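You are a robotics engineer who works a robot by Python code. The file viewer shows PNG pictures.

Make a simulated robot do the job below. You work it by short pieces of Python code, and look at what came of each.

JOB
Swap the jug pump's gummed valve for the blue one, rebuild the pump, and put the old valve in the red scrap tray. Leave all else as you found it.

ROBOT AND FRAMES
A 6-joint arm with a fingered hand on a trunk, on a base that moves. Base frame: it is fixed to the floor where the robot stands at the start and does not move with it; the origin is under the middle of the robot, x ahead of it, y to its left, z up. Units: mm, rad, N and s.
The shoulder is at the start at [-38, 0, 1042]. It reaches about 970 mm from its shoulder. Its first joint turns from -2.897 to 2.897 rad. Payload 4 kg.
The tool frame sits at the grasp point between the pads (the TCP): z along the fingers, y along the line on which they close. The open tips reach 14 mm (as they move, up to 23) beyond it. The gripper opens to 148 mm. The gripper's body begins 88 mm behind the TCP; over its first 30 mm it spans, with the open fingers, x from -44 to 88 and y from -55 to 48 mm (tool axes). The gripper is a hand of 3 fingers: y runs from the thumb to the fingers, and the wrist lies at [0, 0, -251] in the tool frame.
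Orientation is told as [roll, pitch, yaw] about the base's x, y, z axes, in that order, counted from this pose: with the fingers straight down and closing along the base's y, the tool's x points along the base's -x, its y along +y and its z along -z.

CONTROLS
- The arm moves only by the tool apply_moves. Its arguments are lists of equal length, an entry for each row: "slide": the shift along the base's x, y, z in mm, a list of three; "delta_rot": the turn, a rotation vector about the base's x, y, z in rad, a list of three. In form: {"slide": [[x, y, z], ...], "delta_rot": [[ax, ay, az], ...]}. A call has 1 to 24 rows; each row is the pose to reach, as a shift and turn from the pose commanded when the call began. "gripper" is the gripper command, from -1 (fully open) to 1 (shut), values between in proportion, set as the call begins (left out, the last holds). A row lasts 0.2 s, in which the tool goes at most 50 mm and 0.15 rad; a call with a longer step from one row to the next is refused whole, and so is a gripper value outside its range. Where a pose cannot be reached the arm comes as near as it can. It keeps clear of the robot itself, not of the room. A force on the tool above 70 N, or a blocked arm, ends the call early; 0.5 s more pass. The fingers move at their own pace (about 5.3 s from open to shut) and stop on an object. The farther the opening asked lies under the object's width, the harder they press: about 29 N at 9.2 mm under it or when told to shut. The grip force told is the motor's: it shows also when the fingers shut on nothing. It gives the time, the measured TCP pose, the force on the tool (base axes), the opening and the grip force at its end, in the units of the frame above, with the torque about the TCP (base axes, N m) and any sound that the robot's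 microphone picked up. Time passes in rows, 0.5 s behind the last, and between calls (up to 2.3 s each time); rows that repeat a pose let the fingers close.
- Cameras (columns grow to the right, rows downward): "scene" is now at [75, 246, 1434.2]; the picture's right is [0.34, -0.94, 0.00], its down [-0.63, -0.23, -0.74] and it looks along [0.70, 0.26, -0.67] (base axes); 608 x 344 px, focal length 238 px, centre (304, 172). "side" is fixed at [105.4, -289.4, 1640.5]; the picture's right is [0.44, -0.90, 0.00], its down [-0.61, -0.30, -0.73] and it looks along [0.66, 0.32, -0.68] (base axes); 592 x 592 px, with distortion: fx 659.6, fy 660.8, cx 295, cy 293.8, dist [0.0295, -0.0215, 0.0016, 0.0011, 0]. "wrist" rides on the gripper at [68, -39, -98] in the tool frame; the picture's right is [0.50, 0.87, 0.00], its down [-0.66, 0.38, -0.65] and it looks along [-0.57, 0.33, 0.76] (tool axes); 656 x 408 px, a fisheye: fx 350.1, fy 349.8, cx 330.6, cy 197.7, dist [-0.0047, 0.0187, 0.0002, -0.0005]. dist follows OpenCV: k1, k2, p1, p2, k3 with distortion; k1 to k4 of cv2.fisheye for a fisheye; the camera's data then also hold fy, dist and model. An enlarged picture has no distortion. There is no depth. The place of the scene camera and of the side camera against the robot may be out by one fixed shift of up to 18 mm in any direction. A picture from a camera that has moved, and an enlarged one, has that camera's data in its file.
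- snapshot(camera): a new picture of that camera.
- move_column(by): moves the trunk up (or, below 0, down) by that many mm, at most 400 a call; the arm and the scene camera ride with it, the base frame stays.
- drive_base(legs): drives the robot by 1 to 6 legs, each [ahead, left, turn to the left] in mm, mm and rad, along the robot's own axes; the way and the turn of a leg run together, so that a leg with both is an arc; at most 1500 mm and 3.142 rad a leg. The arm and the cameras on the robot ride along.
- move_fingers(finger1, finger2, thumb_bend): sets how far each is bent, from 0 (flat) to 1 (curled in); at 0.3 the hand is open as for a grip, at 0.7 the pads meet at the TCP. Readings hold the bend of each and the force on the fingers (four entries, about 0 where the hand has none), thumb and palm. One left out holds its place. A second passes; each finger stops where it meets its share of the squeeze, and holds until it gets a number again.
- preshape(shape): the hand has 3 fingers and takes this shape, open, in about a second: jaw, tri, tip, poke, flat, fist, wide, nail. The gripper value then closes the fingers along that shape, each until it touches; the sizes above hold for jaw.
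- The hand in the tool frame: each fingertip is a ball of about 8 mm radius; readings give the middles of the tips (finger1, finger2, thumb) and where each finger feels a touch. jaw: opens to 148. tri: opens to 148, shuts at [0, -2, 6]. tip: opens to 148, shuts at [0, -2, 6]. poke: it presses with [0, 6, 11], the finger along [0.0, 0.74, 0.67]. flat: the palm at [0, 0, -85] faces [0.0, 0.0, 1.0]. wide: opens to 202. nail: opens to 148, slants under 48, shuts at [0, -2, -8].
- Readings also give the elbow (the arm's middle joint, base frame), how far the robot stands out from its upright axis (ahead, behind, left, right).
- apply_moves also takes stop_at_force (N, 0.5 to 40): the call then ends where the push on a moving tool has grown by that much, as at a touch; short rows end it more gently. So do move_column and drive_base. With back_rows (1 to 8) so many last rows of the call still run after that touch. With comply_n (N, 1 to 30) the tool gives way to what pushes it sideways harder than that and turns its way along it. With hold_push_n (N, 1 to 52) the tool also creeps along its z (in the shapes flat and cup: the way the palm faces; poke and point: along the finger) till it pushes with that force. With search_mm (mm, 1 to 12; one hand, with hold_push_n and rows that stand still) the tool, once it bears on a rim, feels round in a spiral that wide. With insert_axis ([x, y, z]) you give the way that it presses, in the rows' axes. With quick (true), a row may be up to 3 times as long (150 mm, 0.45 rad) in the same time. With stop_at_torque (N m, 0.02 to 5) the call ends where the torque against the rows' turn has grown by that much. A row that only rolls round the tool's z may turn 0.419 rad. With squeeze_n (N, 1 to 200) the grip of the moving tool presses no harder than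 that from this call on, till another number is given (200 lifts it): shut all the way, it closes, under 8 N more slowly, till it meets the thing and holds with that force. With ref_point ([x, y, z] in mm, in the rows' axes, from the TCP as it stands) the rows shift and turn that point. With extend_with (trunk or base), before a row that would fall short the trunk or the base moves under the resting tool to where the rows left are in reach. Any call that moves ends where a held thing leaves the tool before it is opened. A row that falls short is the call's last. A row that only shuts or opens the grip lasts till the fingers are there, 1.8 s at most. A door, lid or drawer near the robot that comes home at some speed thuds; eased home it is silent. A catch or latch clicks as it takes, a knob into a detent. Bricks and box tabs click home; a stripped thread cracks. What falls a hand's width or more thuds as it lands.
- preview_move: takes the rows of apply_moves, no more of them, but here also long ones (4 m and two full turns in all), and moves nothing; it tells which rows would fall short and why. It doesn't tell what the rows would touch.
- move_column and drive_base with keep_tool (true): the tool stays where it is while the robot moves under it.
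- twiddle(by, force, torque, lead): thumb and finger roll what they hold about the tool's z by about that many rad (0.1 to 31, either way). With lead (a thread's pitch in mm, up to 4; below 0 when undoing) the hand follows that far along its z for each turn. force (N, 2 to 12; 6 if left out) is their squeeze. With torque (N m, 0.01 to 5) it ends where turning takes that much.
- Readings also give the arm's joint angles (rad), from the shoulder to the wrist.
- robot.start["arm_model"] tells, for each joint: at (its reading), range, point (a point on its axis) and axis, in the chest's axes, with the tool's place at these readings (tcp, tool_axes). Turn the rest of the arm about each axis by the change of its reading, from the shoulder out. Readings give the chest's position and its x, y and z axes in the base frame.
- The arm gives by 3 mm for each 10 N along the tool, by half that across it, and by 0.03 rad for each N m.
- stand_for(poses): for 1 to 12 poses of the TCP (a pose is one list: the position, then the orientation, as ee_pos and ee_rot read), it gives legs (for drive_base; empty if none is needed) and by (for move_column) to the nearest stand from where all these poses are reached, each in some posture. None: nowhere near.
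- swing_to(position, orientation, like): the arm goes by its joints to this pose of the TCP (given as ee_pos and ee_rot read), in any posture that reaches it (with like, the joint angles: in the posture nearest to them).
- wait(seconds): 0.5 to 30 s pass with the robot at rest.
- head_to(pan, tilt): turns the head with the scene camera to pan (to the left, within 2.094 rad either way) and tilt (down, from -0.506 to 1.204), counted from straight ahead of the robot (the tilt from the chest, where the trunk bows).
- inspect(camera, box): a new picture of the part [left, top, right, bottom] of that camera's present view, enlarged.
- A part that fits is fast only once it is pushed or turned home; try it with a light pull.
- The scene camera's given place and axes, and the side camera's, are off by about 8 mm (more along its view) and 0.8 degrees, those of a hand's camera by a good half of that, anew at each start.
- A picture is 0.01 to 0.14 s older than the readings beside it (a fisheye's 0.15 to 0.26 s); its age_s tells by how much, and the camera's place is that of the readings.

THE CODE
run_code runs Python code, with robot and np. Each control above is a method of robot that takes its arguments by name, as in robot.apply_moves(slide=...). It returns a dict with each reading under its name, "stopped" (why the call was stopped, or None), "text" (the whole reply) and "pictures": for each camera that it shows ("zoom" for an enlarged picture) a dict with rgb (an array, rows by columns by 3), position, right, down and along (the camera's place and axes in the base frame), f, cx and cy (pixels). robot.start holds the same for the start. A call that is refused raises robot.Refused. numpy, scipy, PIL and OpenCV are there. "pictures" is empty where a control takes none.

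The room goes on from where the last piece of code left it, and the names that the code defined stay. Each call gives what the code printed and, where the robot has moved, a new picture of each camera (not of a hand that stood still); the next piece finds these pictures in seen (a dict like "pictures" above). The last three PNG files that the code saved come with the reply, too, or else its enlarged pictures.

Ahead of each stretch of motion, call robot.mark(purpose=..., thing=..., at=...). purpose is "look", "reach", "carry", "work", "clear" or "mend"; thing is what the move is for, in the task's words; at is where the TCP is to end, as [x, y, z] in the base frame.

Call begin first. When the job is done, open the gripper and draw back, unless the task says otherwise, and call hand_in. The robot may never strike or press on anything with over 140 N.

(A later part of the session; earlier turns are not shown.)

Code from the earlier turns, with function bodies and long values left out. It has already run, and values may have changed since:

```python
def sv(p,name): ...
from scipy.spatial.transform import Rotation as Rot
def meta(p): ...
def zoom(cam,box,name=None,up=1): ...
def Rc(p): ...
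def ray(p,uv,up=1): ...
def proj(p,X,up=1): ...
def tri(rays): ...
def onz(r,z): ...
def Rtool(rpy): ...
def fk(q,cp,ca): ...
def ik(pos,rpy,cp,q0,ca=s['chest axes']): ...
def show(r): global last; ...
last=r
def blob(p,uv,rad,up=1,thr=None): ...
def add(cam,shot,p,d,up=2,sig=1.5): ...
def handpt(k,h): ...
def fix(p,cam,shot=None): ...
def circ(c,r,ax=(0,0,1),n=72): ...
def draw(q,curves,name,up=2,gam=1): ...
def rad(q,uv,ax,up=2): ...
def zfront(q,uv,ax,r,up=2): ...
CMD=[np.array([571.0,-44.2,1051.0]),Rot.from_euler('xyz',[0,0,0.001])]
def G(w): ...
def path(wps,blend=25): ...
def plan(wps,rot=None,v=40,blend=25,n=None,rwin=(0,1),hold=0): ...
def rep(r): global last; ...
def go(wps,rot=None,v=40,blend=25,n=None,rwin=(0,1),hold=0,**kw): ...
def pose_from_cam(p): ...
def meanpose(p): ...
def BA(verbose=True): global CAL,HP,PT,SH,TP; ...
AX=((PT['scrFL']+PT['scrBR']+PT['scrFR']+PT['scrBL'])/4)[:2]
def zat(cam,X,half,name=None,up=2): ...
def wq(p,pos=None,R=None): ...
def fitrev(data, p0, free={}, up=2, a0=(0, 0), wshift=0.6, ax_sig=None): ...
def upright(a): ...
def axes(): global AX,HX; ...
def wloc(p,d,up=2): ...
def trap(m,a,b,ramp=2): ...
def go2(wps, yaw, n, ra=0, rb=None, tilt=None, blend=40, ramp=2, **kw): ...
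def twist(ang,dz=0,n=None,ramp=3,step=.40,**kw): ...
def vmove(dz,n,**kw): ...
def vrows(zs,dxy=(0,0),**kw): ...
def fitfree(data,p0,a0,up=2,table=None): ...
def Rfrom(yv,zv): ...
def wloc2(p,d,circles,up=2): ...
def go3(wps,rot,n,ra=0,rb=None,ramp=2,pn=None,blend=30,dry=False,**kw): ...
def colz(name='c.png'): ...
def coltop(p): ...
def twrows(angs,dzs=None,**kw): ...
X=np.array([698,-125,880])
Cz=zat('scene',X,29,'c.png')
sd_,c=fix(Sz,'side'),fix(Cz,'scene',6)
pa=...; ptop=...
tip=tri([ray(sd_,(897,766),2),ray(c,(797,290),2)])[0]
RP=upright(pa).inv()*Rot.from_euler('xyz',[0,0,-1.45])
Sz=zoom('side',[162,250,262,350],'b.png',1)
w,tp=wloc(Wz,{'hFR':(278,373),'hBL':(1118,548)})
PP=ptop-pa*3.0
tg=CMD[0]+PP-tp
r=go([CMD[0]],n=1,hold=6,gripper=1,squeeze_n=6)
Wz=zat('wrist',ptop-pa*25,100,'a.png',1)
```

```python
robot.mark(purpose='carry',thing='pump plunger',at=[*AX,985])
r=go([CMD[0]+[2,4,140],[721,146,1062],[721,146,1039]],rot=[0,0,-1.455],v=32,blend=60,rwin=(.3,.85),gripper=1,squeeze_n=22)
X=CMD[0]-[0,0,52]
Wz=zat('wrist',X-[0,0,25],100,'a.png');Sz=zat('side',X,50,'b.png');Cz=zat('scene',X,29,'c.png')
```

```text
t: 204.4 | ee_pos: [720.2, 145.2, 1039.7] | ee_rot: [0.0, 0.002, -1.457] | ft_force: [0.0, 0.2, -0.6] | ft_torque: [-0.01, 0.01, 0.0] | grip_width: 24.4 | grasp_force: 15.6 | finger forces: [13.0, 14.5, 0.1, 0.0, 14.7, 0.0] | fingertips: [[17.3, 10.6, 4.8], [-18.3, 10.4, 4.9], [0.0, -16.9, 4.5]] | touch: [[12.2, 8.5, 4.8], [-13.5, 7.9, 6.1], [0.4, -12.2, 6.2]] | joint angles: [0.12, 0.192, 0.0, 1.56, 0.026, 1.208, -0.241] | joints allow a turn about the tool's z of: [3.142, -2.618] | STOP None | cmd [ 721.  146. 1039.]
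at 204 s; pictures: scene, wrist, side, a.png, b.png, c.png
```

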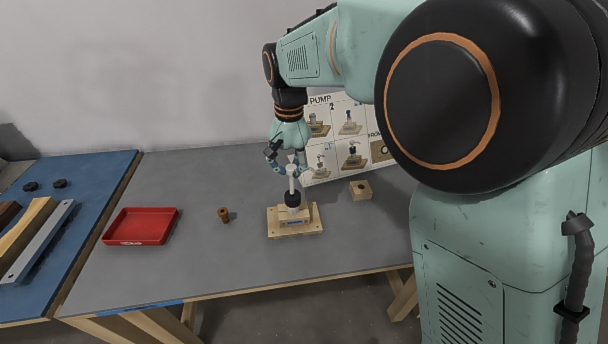

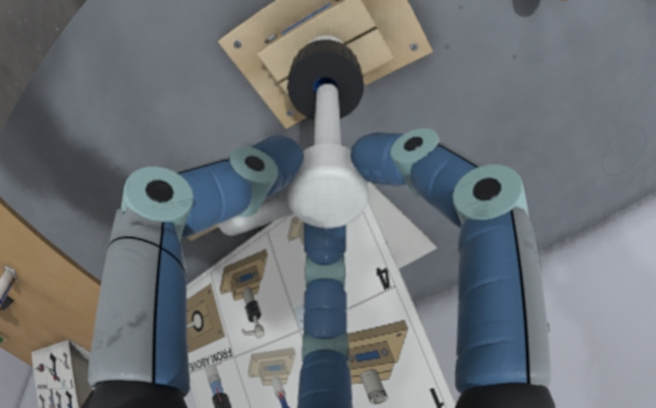

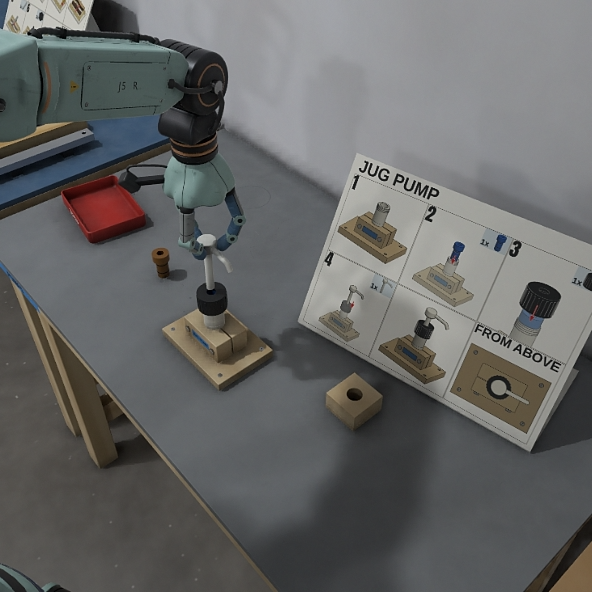

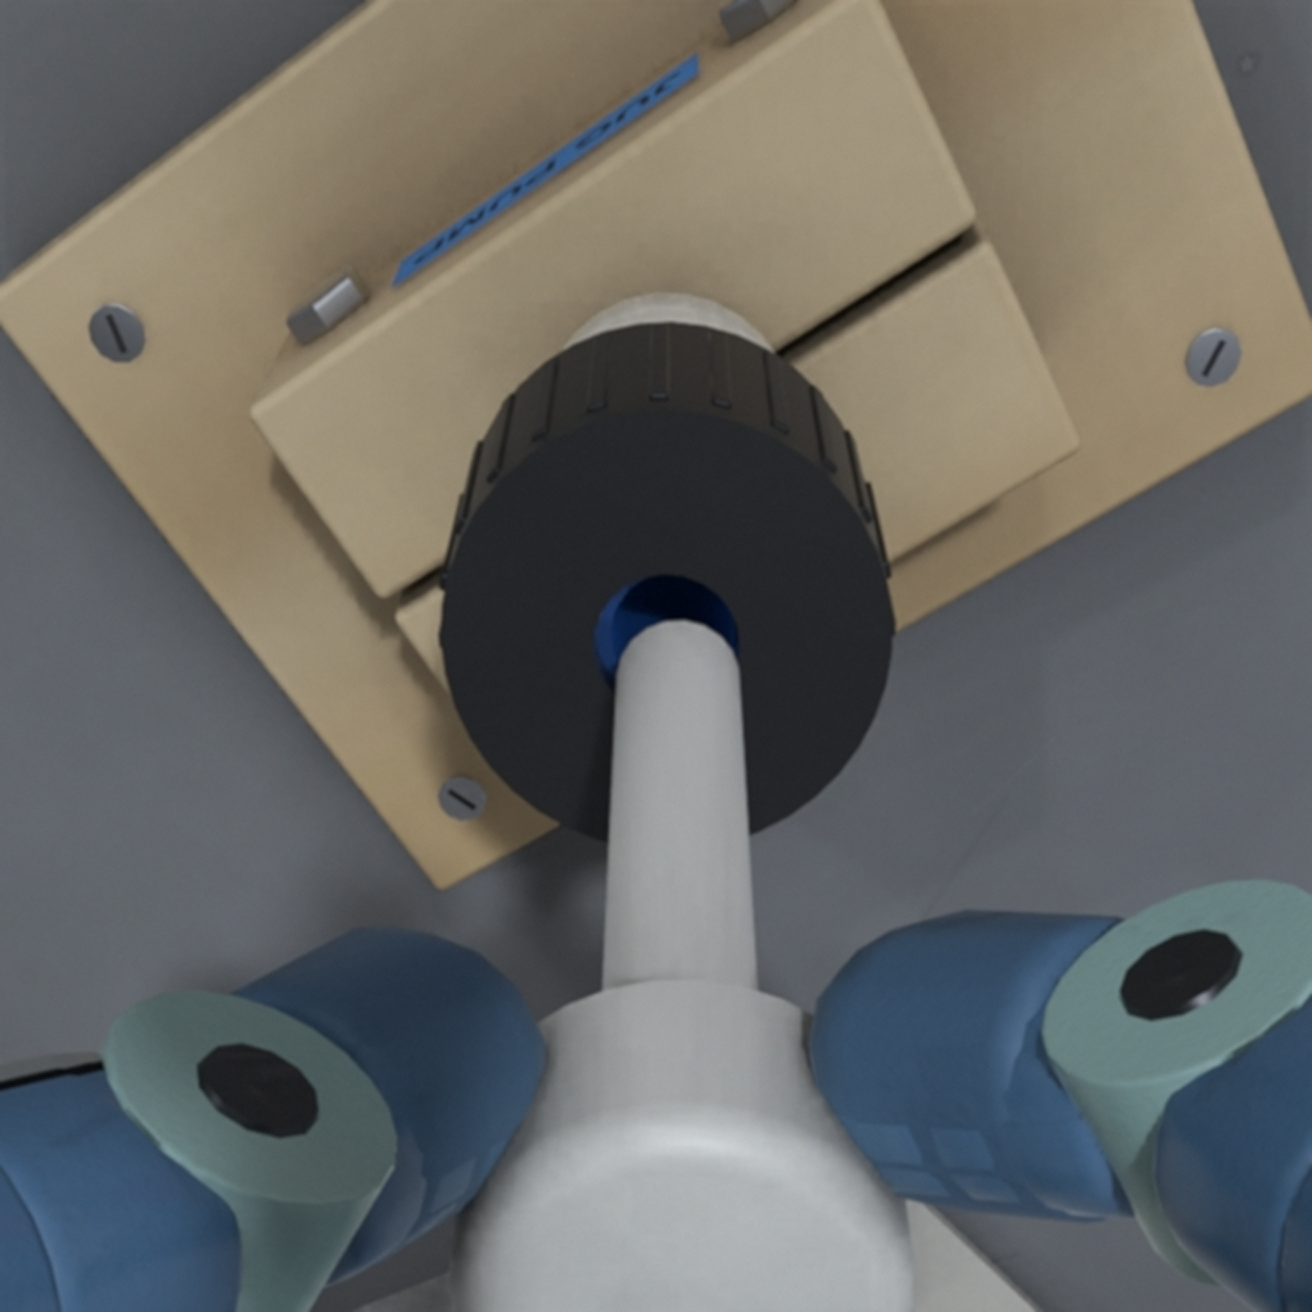

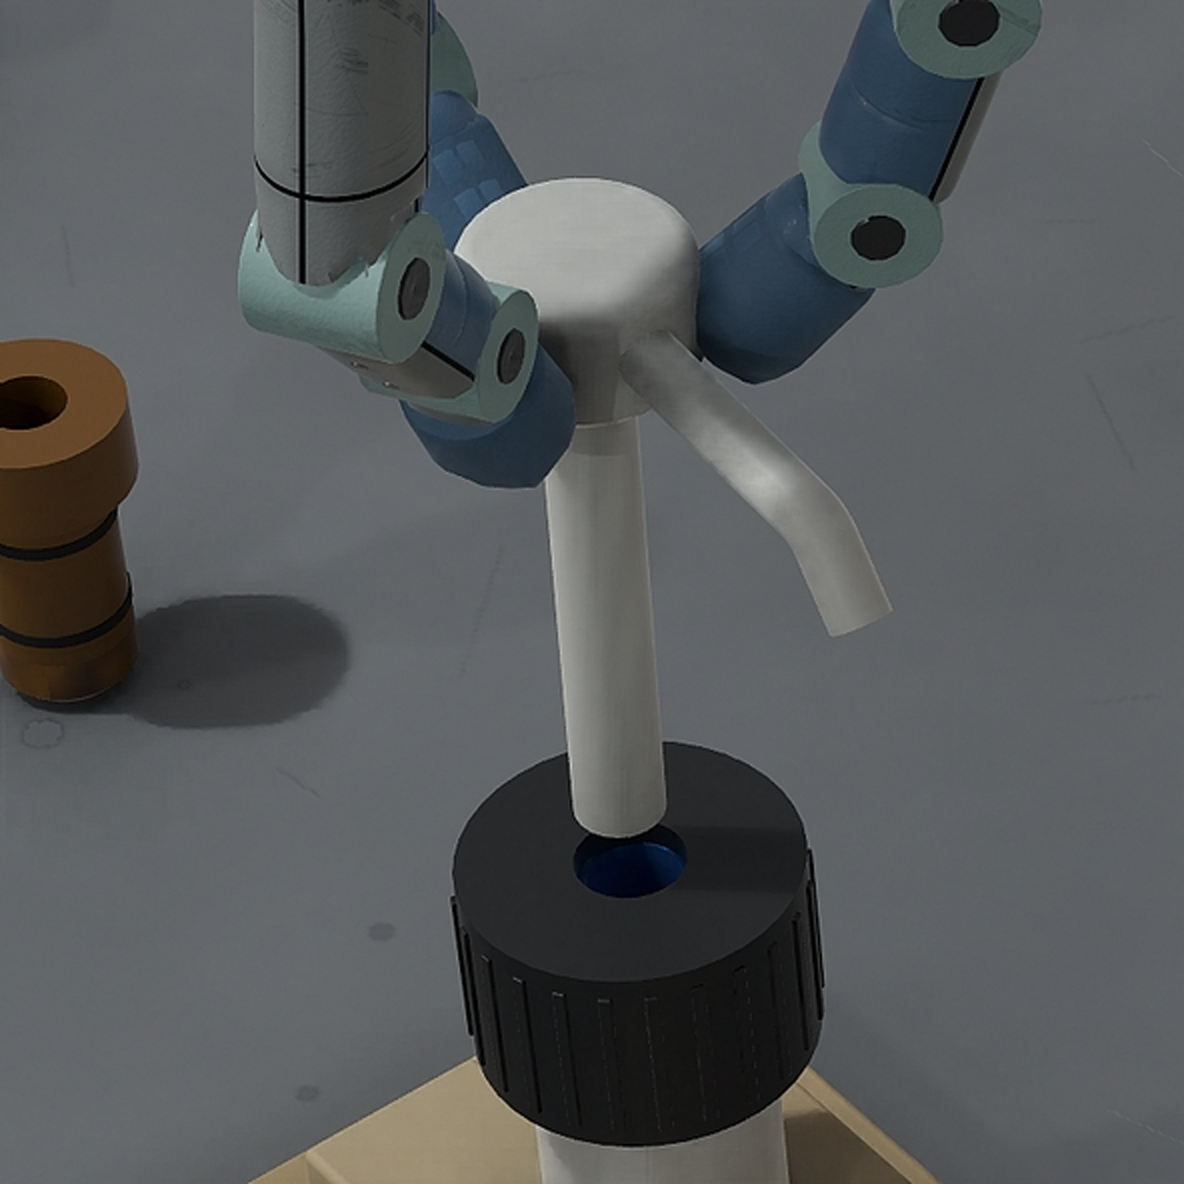

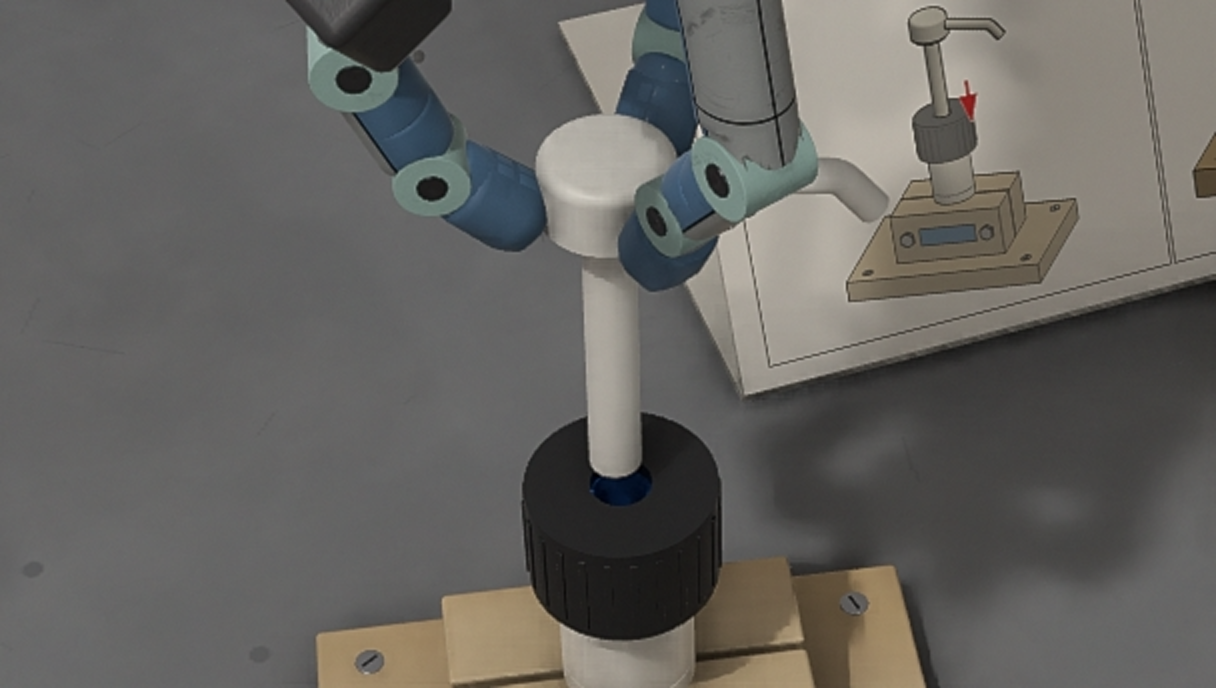

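```python
w,tp=wloc2(Wz,{'scrFR':(117,333),'scrBL':(1213,357),'scrBR':(463,799)},[(np.r_[AX,942.2],7.38,[(595,642),(739,637),(667,574)])])
sd_,c=fix(Sz,'side'),fix(Cz,'scene',6)
print('hole',tri([ray(sd_,(630,859.5),2),ray(c,(621,483.5),2),ray(w,(667,641),2)]))
foot,a,v,ws=fitrev([(w,1,'c',0,6.05,[(680,619),(635,637),(722,636)]),(w,1,'side',0,6.05,[(615,700),(742,700),(602,975),(757,975)]),
(sd_,0,'c',0,6.05,[(622,838),(590,832),(650,830)]),(sd_,0,'side',0,6.05,[(546,490),(642,490),(571,795),(666,795)]),
(c,0,'c',0,6.05,[(616,477)]),(c,0,'side',0,6.05,[(582,275),(639,300),(589,450),(642,450)]),
(w,1,'c','hb',15,[(680,980),(560,1008),(795,1008)]),(sd_,0,'c','hb',15,[(590,425),(635,415)]),(c,0,'c','hb',15,[(605,258)])],CMD[0]-[0,0,88],{'hb':-77},wshift=.15)
print('off',foot[:2]-AX,'tilt',np.degrees(np.arccos(a[2])),'head-tool',foot+a*93.8-tp)
tip=tri([ray(sd_,(862,623),2),ray(c,(877,210),2)])[0]; print('spout',np.degrees(np.arctan2(*(tip-foot-a*75)[1::-1])),'fixture',np.degrees(np.arctan2(*(PT['scrFR']-PT['scrFL'])[1::-1])))
print('valve bore left edge',np.linalg.norm(onz(ray(w,(612,628),2),938.3)[:2]-AX))
```

```text
tool [ 720.276  145.924 1038.96 ] d [-0.124  0.144 -0.113  0.187  0.309 -0.867] rms 0.32
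hole (array([720.826, 145.94 , 942.245]), array([0.197, 0.218, 0.333]))
ref [721.42  146.804 951.029] axis [ 0.012 -0.021  1.   ] wshift [-0.306 -0.056 -0.081] {'hb': np.float64(-77.24)} rms 0.73 sd [0.151 0.099 0.186 0.002 0.001]
off [0.392 0.922] tilt 1.379314270230201 head-tool [ 2.302 -1.058  5.842]
spout -114.41878904723237 fixture -112.44312209674452
valve bore left edge 5.764267620020126
at 204 s; pictures: none, as the robot has not moved
```

```python
U=Rot.from_rotvec([0,0,np.radians(1.8)])*upright(a); newtp=np.array([721.3,146.0,946])-U.apply(foot-tp); tg=CMD[0]+newtp-tp; Rg=U*CMD[1]; print(tg)
robot.mark(purpose='work',thing='pump plunger',at=[*AX,982])
r=go([tg],rot=Rg,n=3)
r=vrows([-2,-4,-6,-8,-10,-13,-17,-22,-27,-32,-37,-42],stop_at_force=5)
X=np.r_[AX,965]
Wz=zat('wrist',X-[0,0,15],100,'a.png');Sz=zat('side',X,50,'b.png');Cz=zat('scene',X,29,'c.png')
```

```text
[ 719.766  146.942 1033.95 ]
t: 205.3 | ee_pos: [719.8, 146.2, 1033.3] | ee_rot: [0.015, -0.023, -1.422] | ft_force: [-0.5, -0.3, -0.6] | ft_torque: [0.0, 0.04, 0.02] | grip_width: 24.4 | grasp_force: 15.8 | finger forces: [12.9, 14.5, 0.1, 0.0, 14.8, 0.0] | fingertips: [[17.3, 10.6, 4.8], [-18.3, 10.4, 4.9], [0.0, -16.9, 4.5]] | touch: [[11.7, 9.3, 4.8], [-13.6, 7.4, 6.1], [0.4, -11.3, 5.6]] | joint angles: [0.11, 0.178, 0.0, 1.593, 0.003, 1.168, -0.257] | joints allow a turn about the tool's z of: [3.142, -2.618] | STOP None | cmd [ 719.766  146.942 1033.95 ]
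t: 208.2 | ee_pos: [719.3, 146.8, 991.9] | ee_rot: [0.015, -0.023, -1.422] | ft_force: [-0.5, -0.5, -0.7] | ft_torque: [-0.01, 0.02, 0.03] | grip_width: 24.4 | grasp_force: 15.3 | finger forces: [12.6, 14.5, 0.0, 0.1, 14.1, 0.0] | fingertips: [[16.8, 9.9, 5.2], [-18.1, 10.9, 4.9], [-0.3, -17.8, 6.2]] | touch: [[12.1, 8.5, 5.9], [-13.7, 8.1, 5.1], [0.0, -11.7, 5.3]] | joint angles: [0.106, 0.215, 0.0, 1.667, 0.003, 1.058, -0.253] | joints allow a turn about the tool's z of: [3.142, -2.618] | STOP None | cmd [719.766 146.942 991.95 ]
at 208 s; pictures: scene, wrist, side, a.png, b.png, c.png
```

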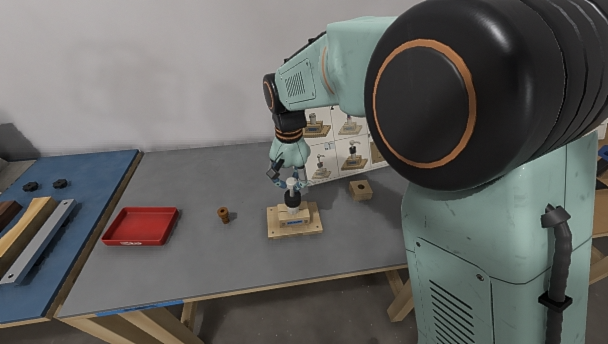

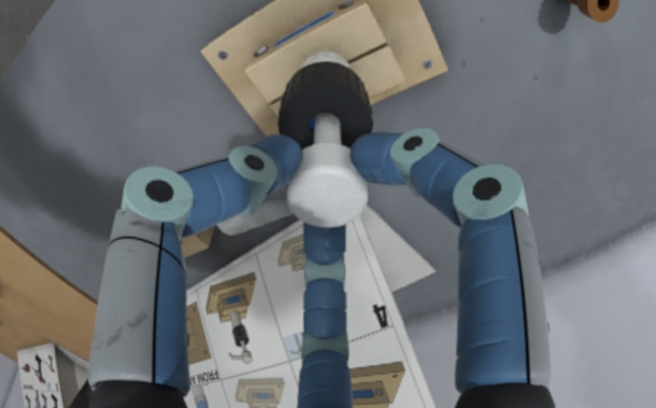

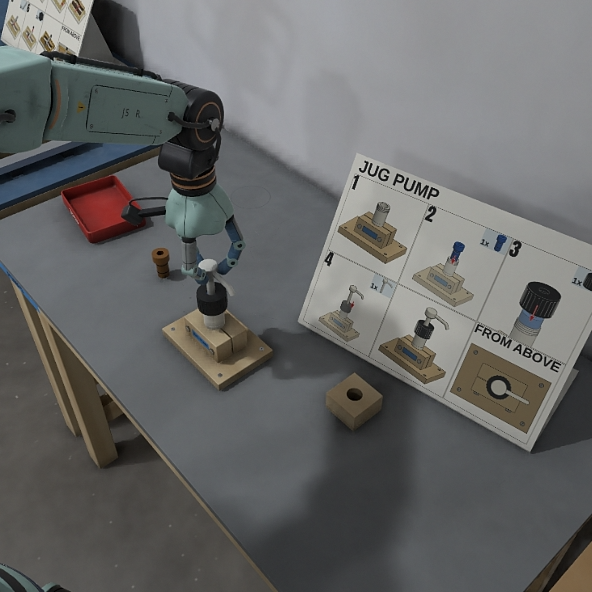

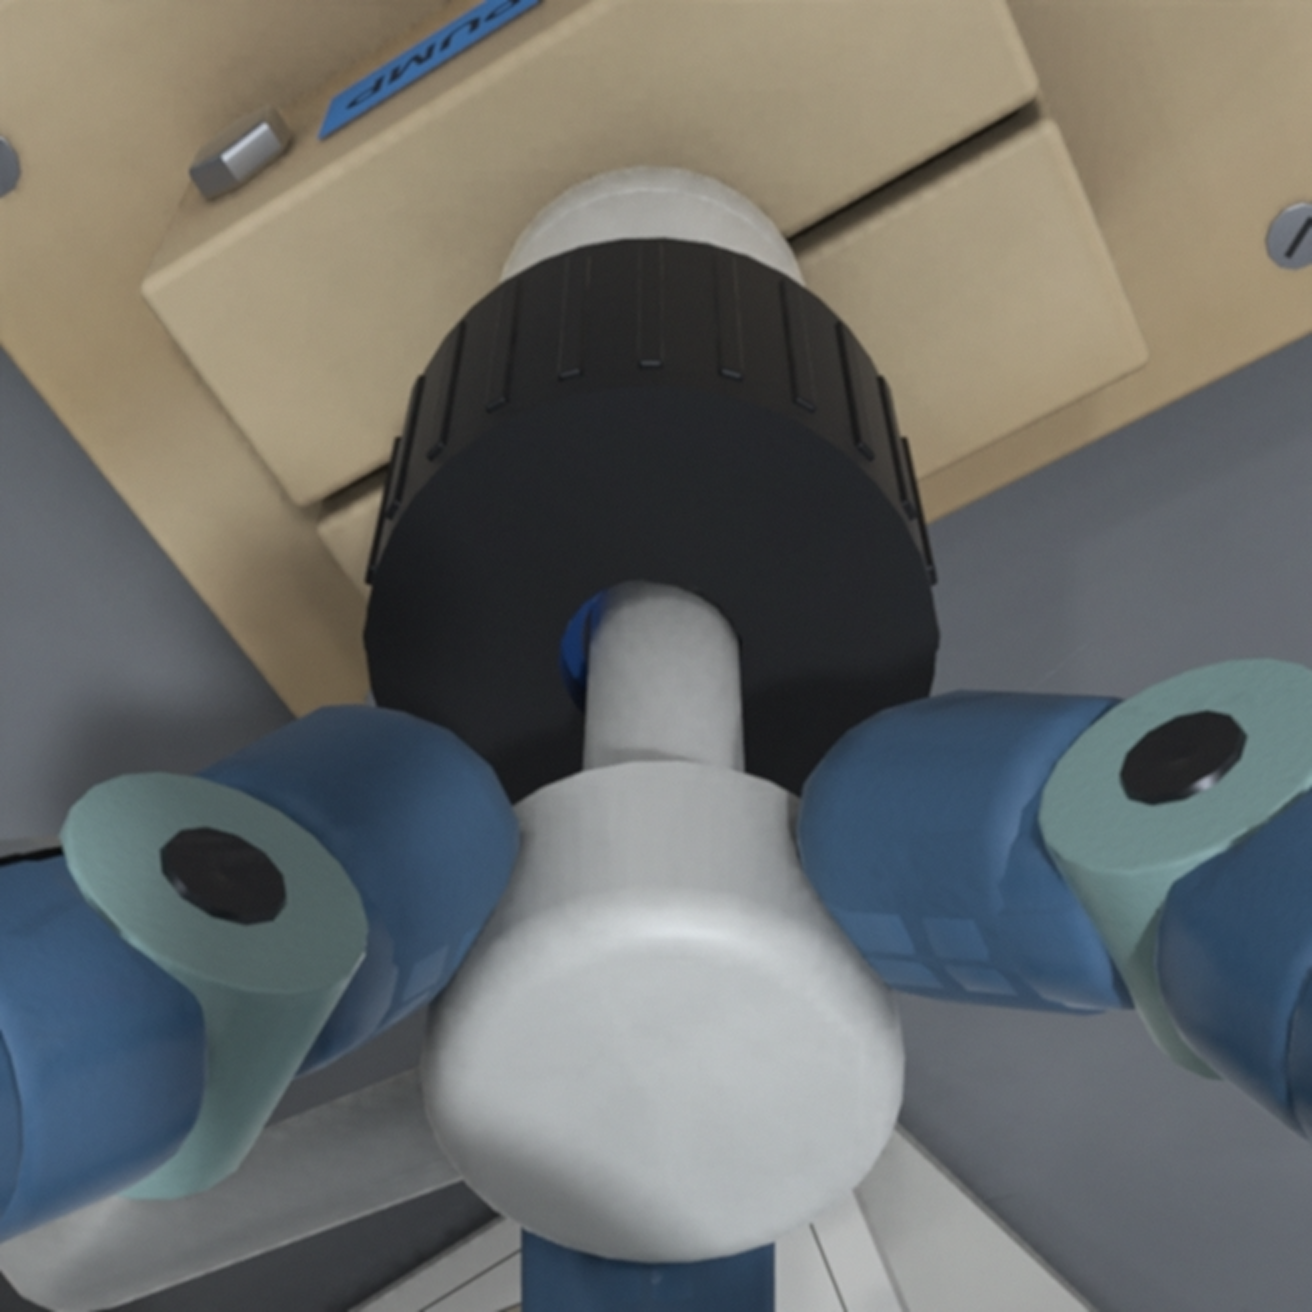

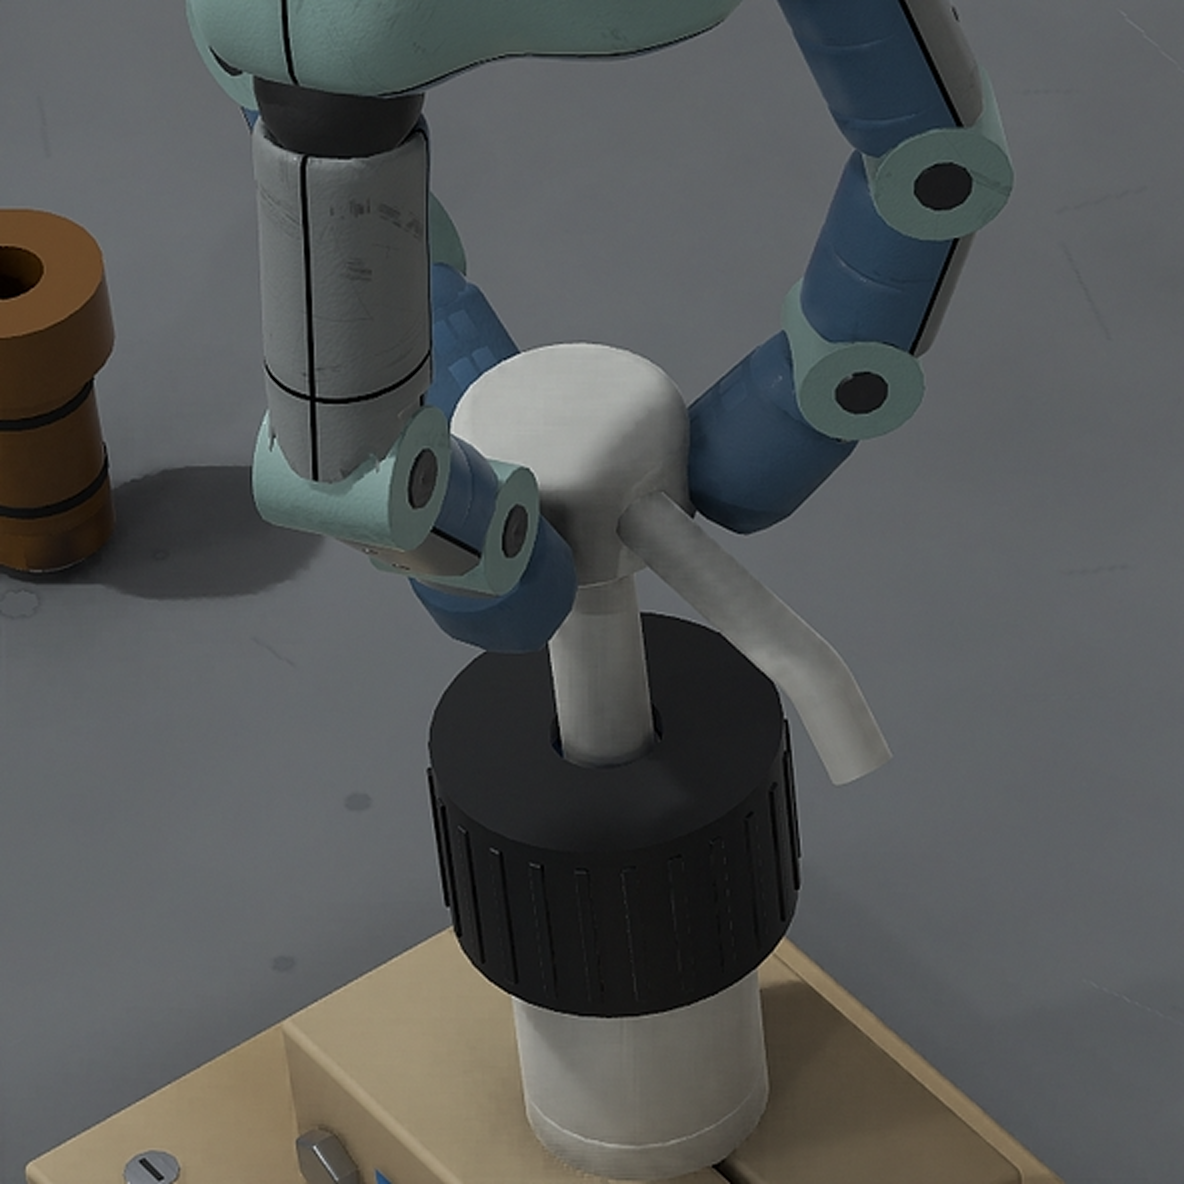

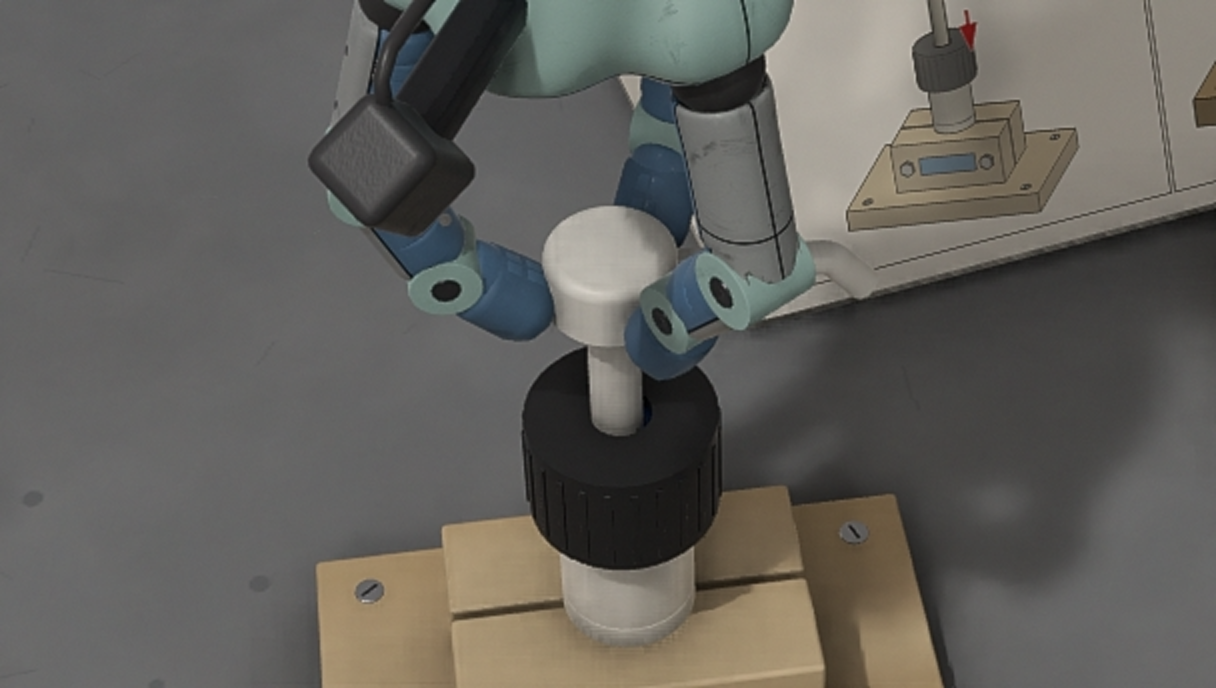

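```python
robot.mark(purpose='work',thing='pump plunger',at=[*AX,982])
r=vrows([-3,-6,-8,-10,-12,-14,-16,-18,-20],dxy=(-.5,-.4),stop_at_force=20)
Sz=zoom('side',[155,255,295,395],'b.png',2)
```

```text
t: 210.6 | ee_pos: [717.3, 146.4, 982.5] | ee_rot: [0.017, -0.023, -1.422] | ft_force: [-1.0, 0.9, 4.9] | ft_torque: [-0.02, 0.0, 0.0] | grip_width: 24.9 | grasp_force: 21.5 | finger forces: [19.7, 21.1, 0.0, 0.1, 22.1, 0.0] | fingertips: [[16.8, 9.9, 5.2], [-18.1, 10.9, 4.9], [0.3, -16.9, 5.1]] | touch: [[11.4, 8.6, 3.9], [-14.1, 8.8, 5.3], [0.4, -12.7, 5.2]] | joint angles: [0.108, 0.223, 0.0, 1.681, 0.003, 1.035, -0.255] | joints allow a turn about the tool's z of: [3.142, -2.618] | heard: snap | stopped in row 9: the force on the tool changed by as much as was asked; the commanded pose now lies on the row's line, as far along as the tool got | STOP stopped in row 9: the force on the tool changed by as much as was asked; the commanded pose now lies on the row's line, as far along as the tool got | cmd [719.266 146.542 982.5  ]
at 211 s; pictures: scene, wrist, side, b.png
```

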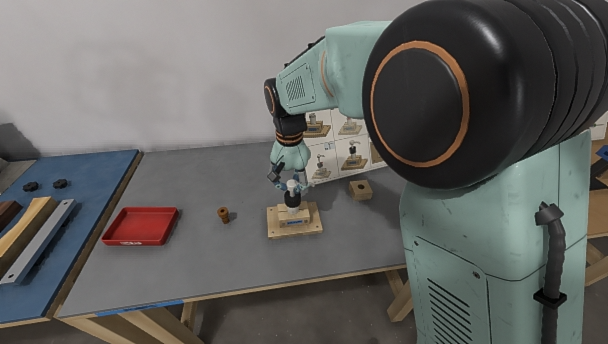

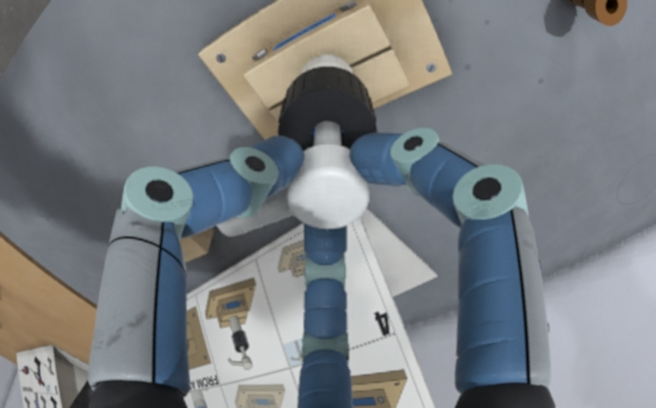

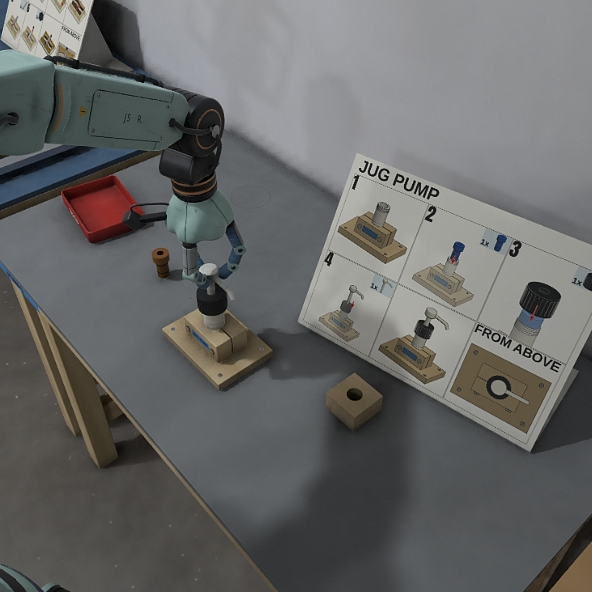

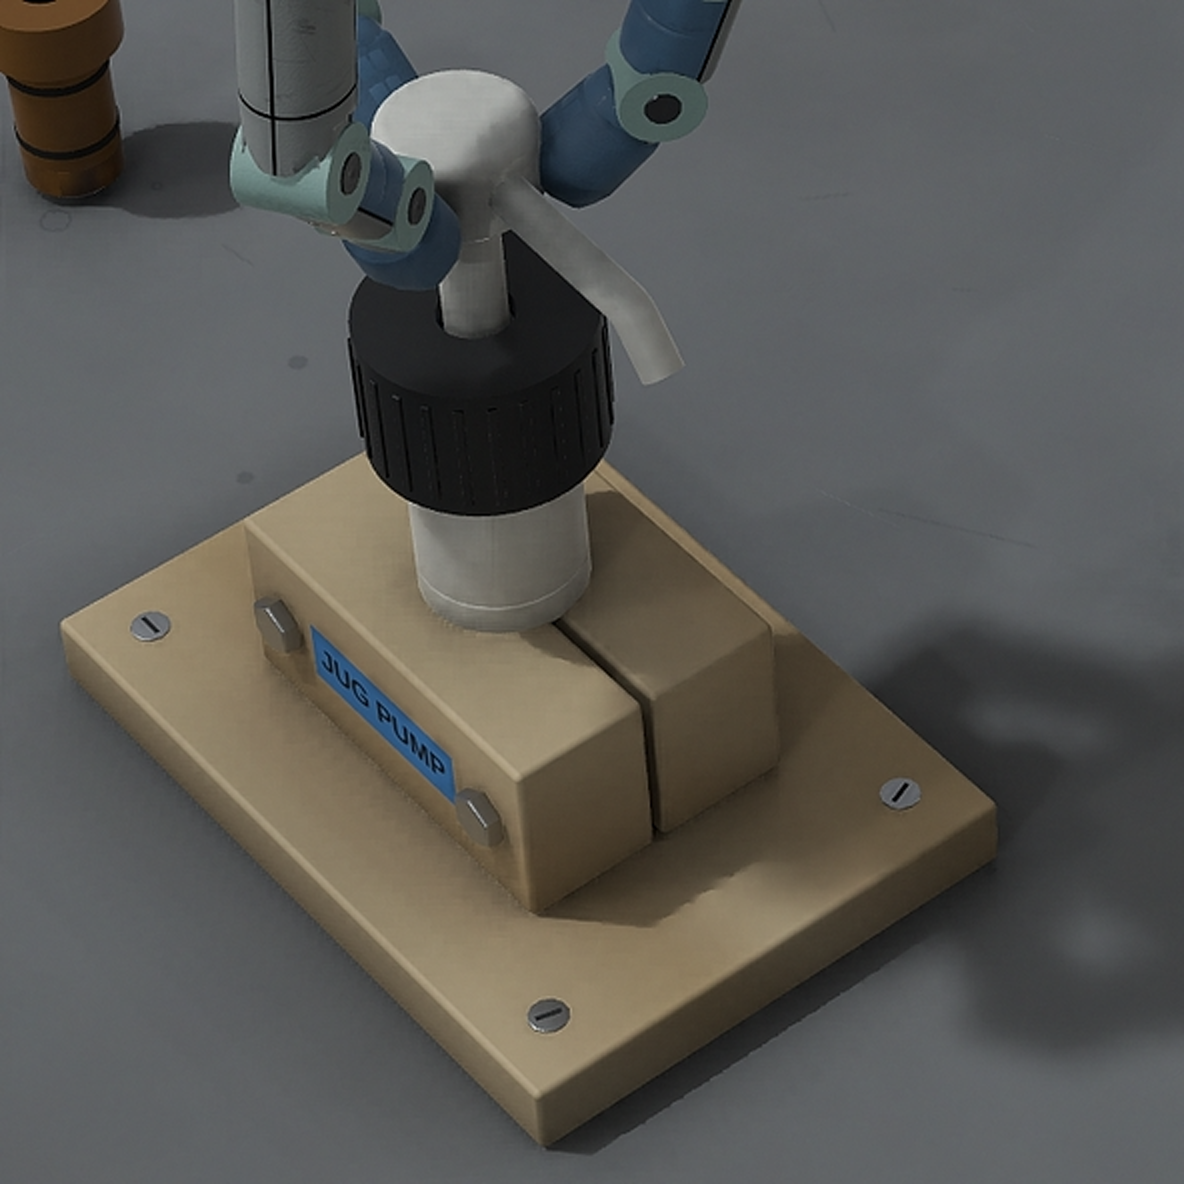

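```python
robot.mark(purpose='work',thing='pump plunger',at=[*AX,984])
r=vrows([1,2,3,3,3])
Sz=zoom('side',[155,255,295,395],'b.png',1)
```

```text
t: 211.6 | ee_pos: [717.4, 146.7, 983.0] | ee_rot: [0.015, -0.023, -1.422] | ft_force: [-1.7, -1.2, -2.7] | mean force: [-1.29, -2.11, -1.73] | ft_torque: [-0.07, 0.02, 0.01] | grip_width: 24.5 | grasp_force: 21.7 | finger forces: [16.8, 18.8, 0.0, 0.0, 19.9, 0.0] | fingertips: [[16.8, 9.9, 5.2], [-19.2, 10.9, 5.0], [0.3, -16.9, 5.1]] | touch: [[11.8, 8.5, 5.7], [-14.5, 8.3, 5.4], [0.0, -11.9, 5.1]] | joint angles: [0.106, 0.222, 0.0, 1.679, 0.002, 1.038, -0.253] | joints allow a turn about the tool's z of: [3.142, -2.618] | STOP None | cmd [719.266 146.542 985.5  ]
at 212 s; pictures: scene, wrist, side, b.png
```

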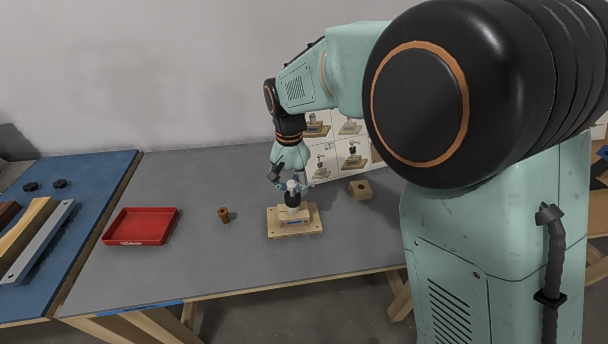

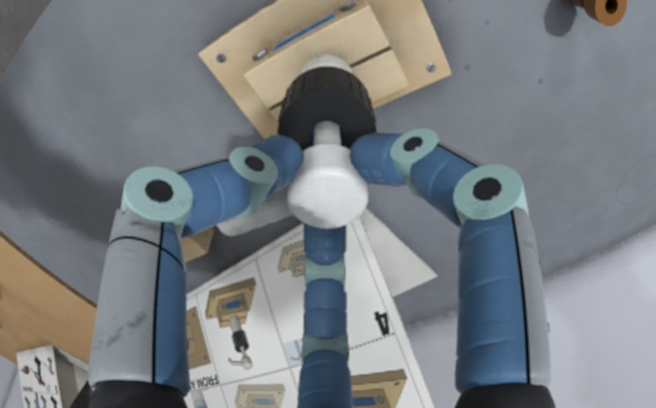

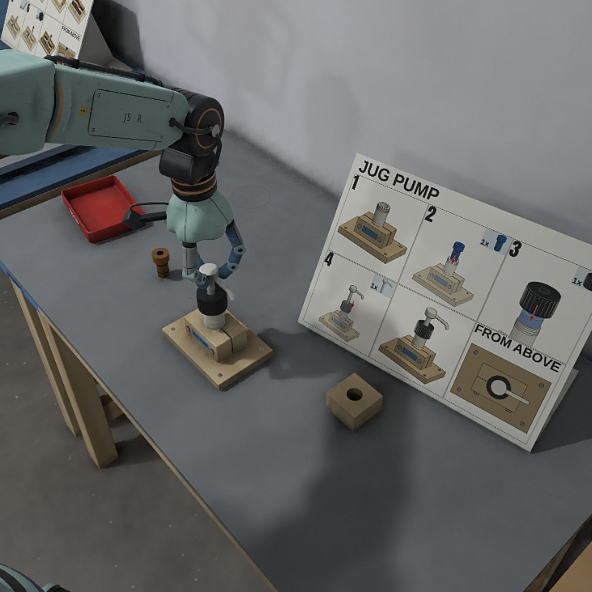

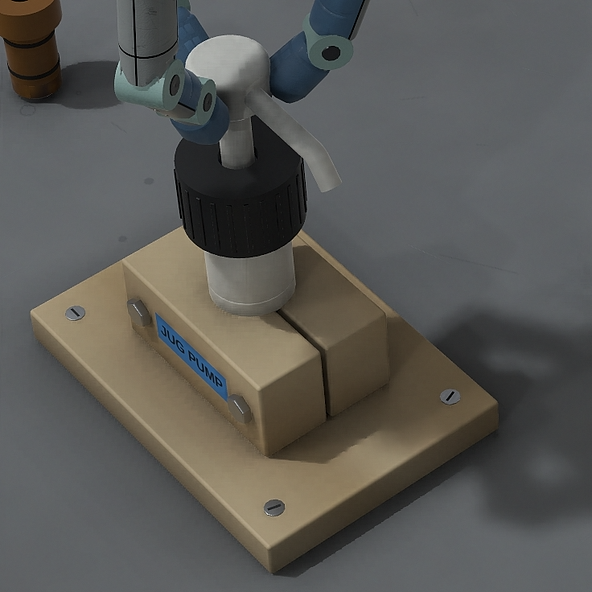

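```python
St=zoom('side',[50,165,180,295],'b.png',2); Ct=zoom('scene',[92,185,242,270],'c.png',2)
```

```text
at 212 s; pictures: b.png, c.png
```

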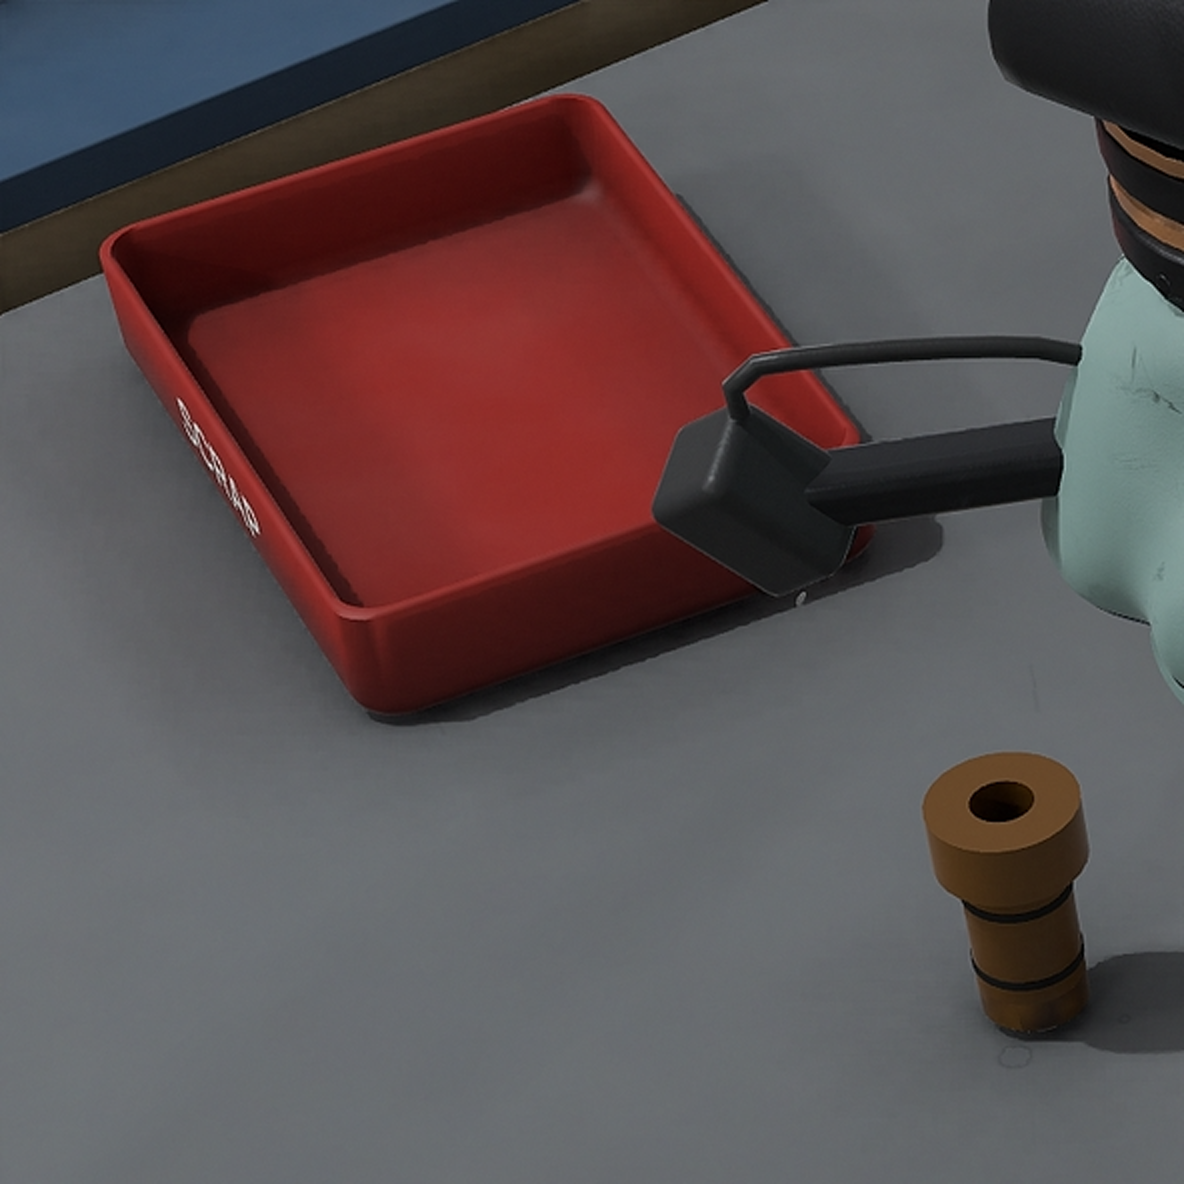

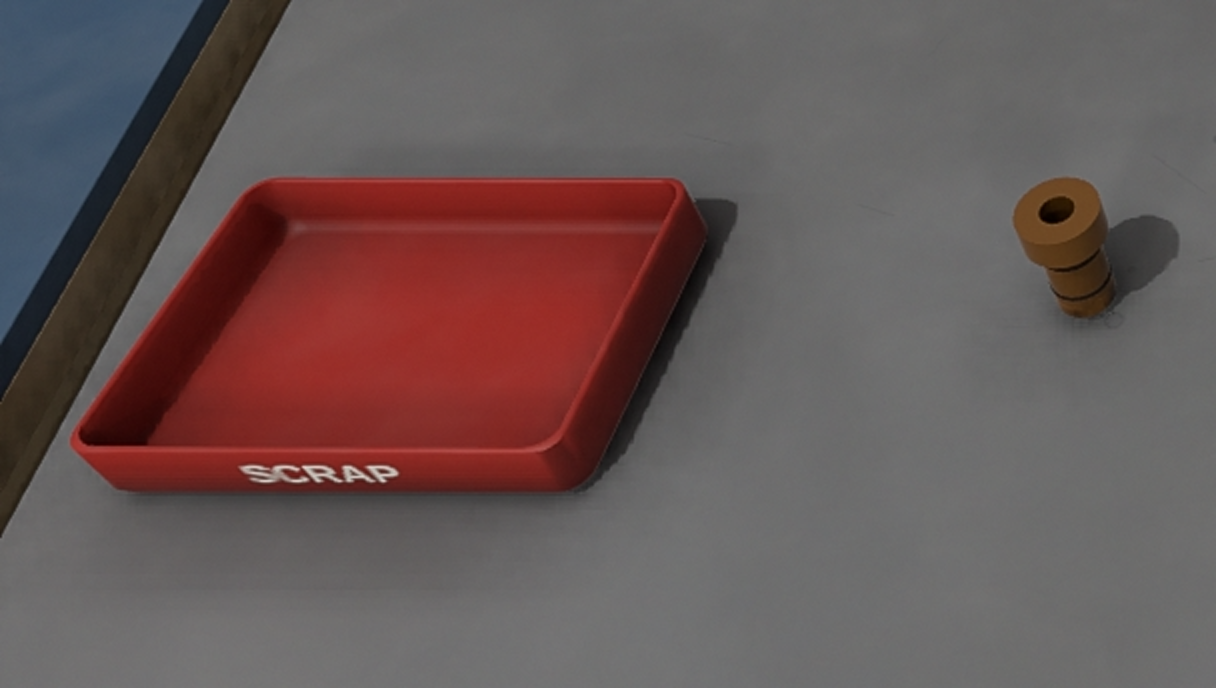

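```python
sd_,c=fix(St,'side'),fix(Ct,'scene',6)
ot,e=tri([ray(sd_,(1001.5,801.5),2),ray(c,(1056.5,210),2)]); print(ot,e)
TC=[tri([ray(sd_,a_,2),ray(c,b_,2)])[0] for a_,b_ in [((105,243),(75,442)),((585,97),(262,183)),((860,440),(681,183)),((352,618),(552,449))]]; print(np.array(TC),np.mean(TC,0))
robot.mark(purpose='clear',thing='pump plunger',at=[*AX,1030])
r=go([CMD[0]],n=1,gripper=G(58))
assert r['grip_width']>52
robot.mark(purpose='reach',thing='gummed valve',at=list(ot))
r=go([[*CMD[0][:2],1050],[*ot[:2],990],[*ot[:2],898]],rot=[0,0,-1.45],v=40,blend=35,rwin=(.2,1))
Wz=zat('wrist',ot,90,'a.png',2);Sz=zoom('side',[155,255,295,395],'b.png',1)
```

```text
[827.8   326.518 873.398] [0.165 0.165]
[[ 924.141  643.645  850.125]
 [1023.169  584.653  848.127]
 [ 939.75   445.968  848.122]
 [ 839.439  504.978  848.215]] [931.625 544.811 848.648]
t: 212.8 | ee_pos: [718.1, 147.1, 984.4] | ee_rot: [0.015, -0.023, -1.422] | ft_force: [-0.8, 0.5, -0.6] | mean force: [-0.43, -0.72, -0.3] | ft_torque: [-0.01, -0.03, 0.01] | grip_width: 58.8 | grasp_force: 0.1 | finger forces: [0.0, 0.0, 0.1, 0.0, 0.0, 0.0] | fingertips: [[32.2, 18.0, 5.4], [-32.5, 19.8, 5.6], [0.1, -37.0, 5.7]] | joint angles: [0.105, 0.222, 0.0, 1.679, 0.003, 1.038, -0.253] | joints allow a turn about the tool's z of: [3.142, -2.618] | STOP None | cmd [719.266 146.542 985.5  ]
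t: 215.9 | ee_pos: [827.7, 328.8, 896.4] | ee_rot: [-0.004, -0.002, -1.449] | ft_force: [-0.5, 0.1, -0.8] | ft_torque: [-0.01, 0.0, 0.03] | grip_width: 58.8 | grasp_force: 0.0 | finger forces: [0.0, 0.1, 0.0, 0.0, 0.0, 0.0] | fingertips: [[32.2, 18.0, 5.4], [-32.5, 19.8, 5.6], [0.1, -37.0, 5.7]] | joint angles: [-0.215, 0.649, 0.0, 1.204, -0.045, 1.115, 0.113] | joints allow a turn about the tool's z of: [2.793, -2.967] | STOP None | cmd [827.8   326.518 898.   ]
at 216 s; pictures: scene, wrist, side, a.png, b.png
```

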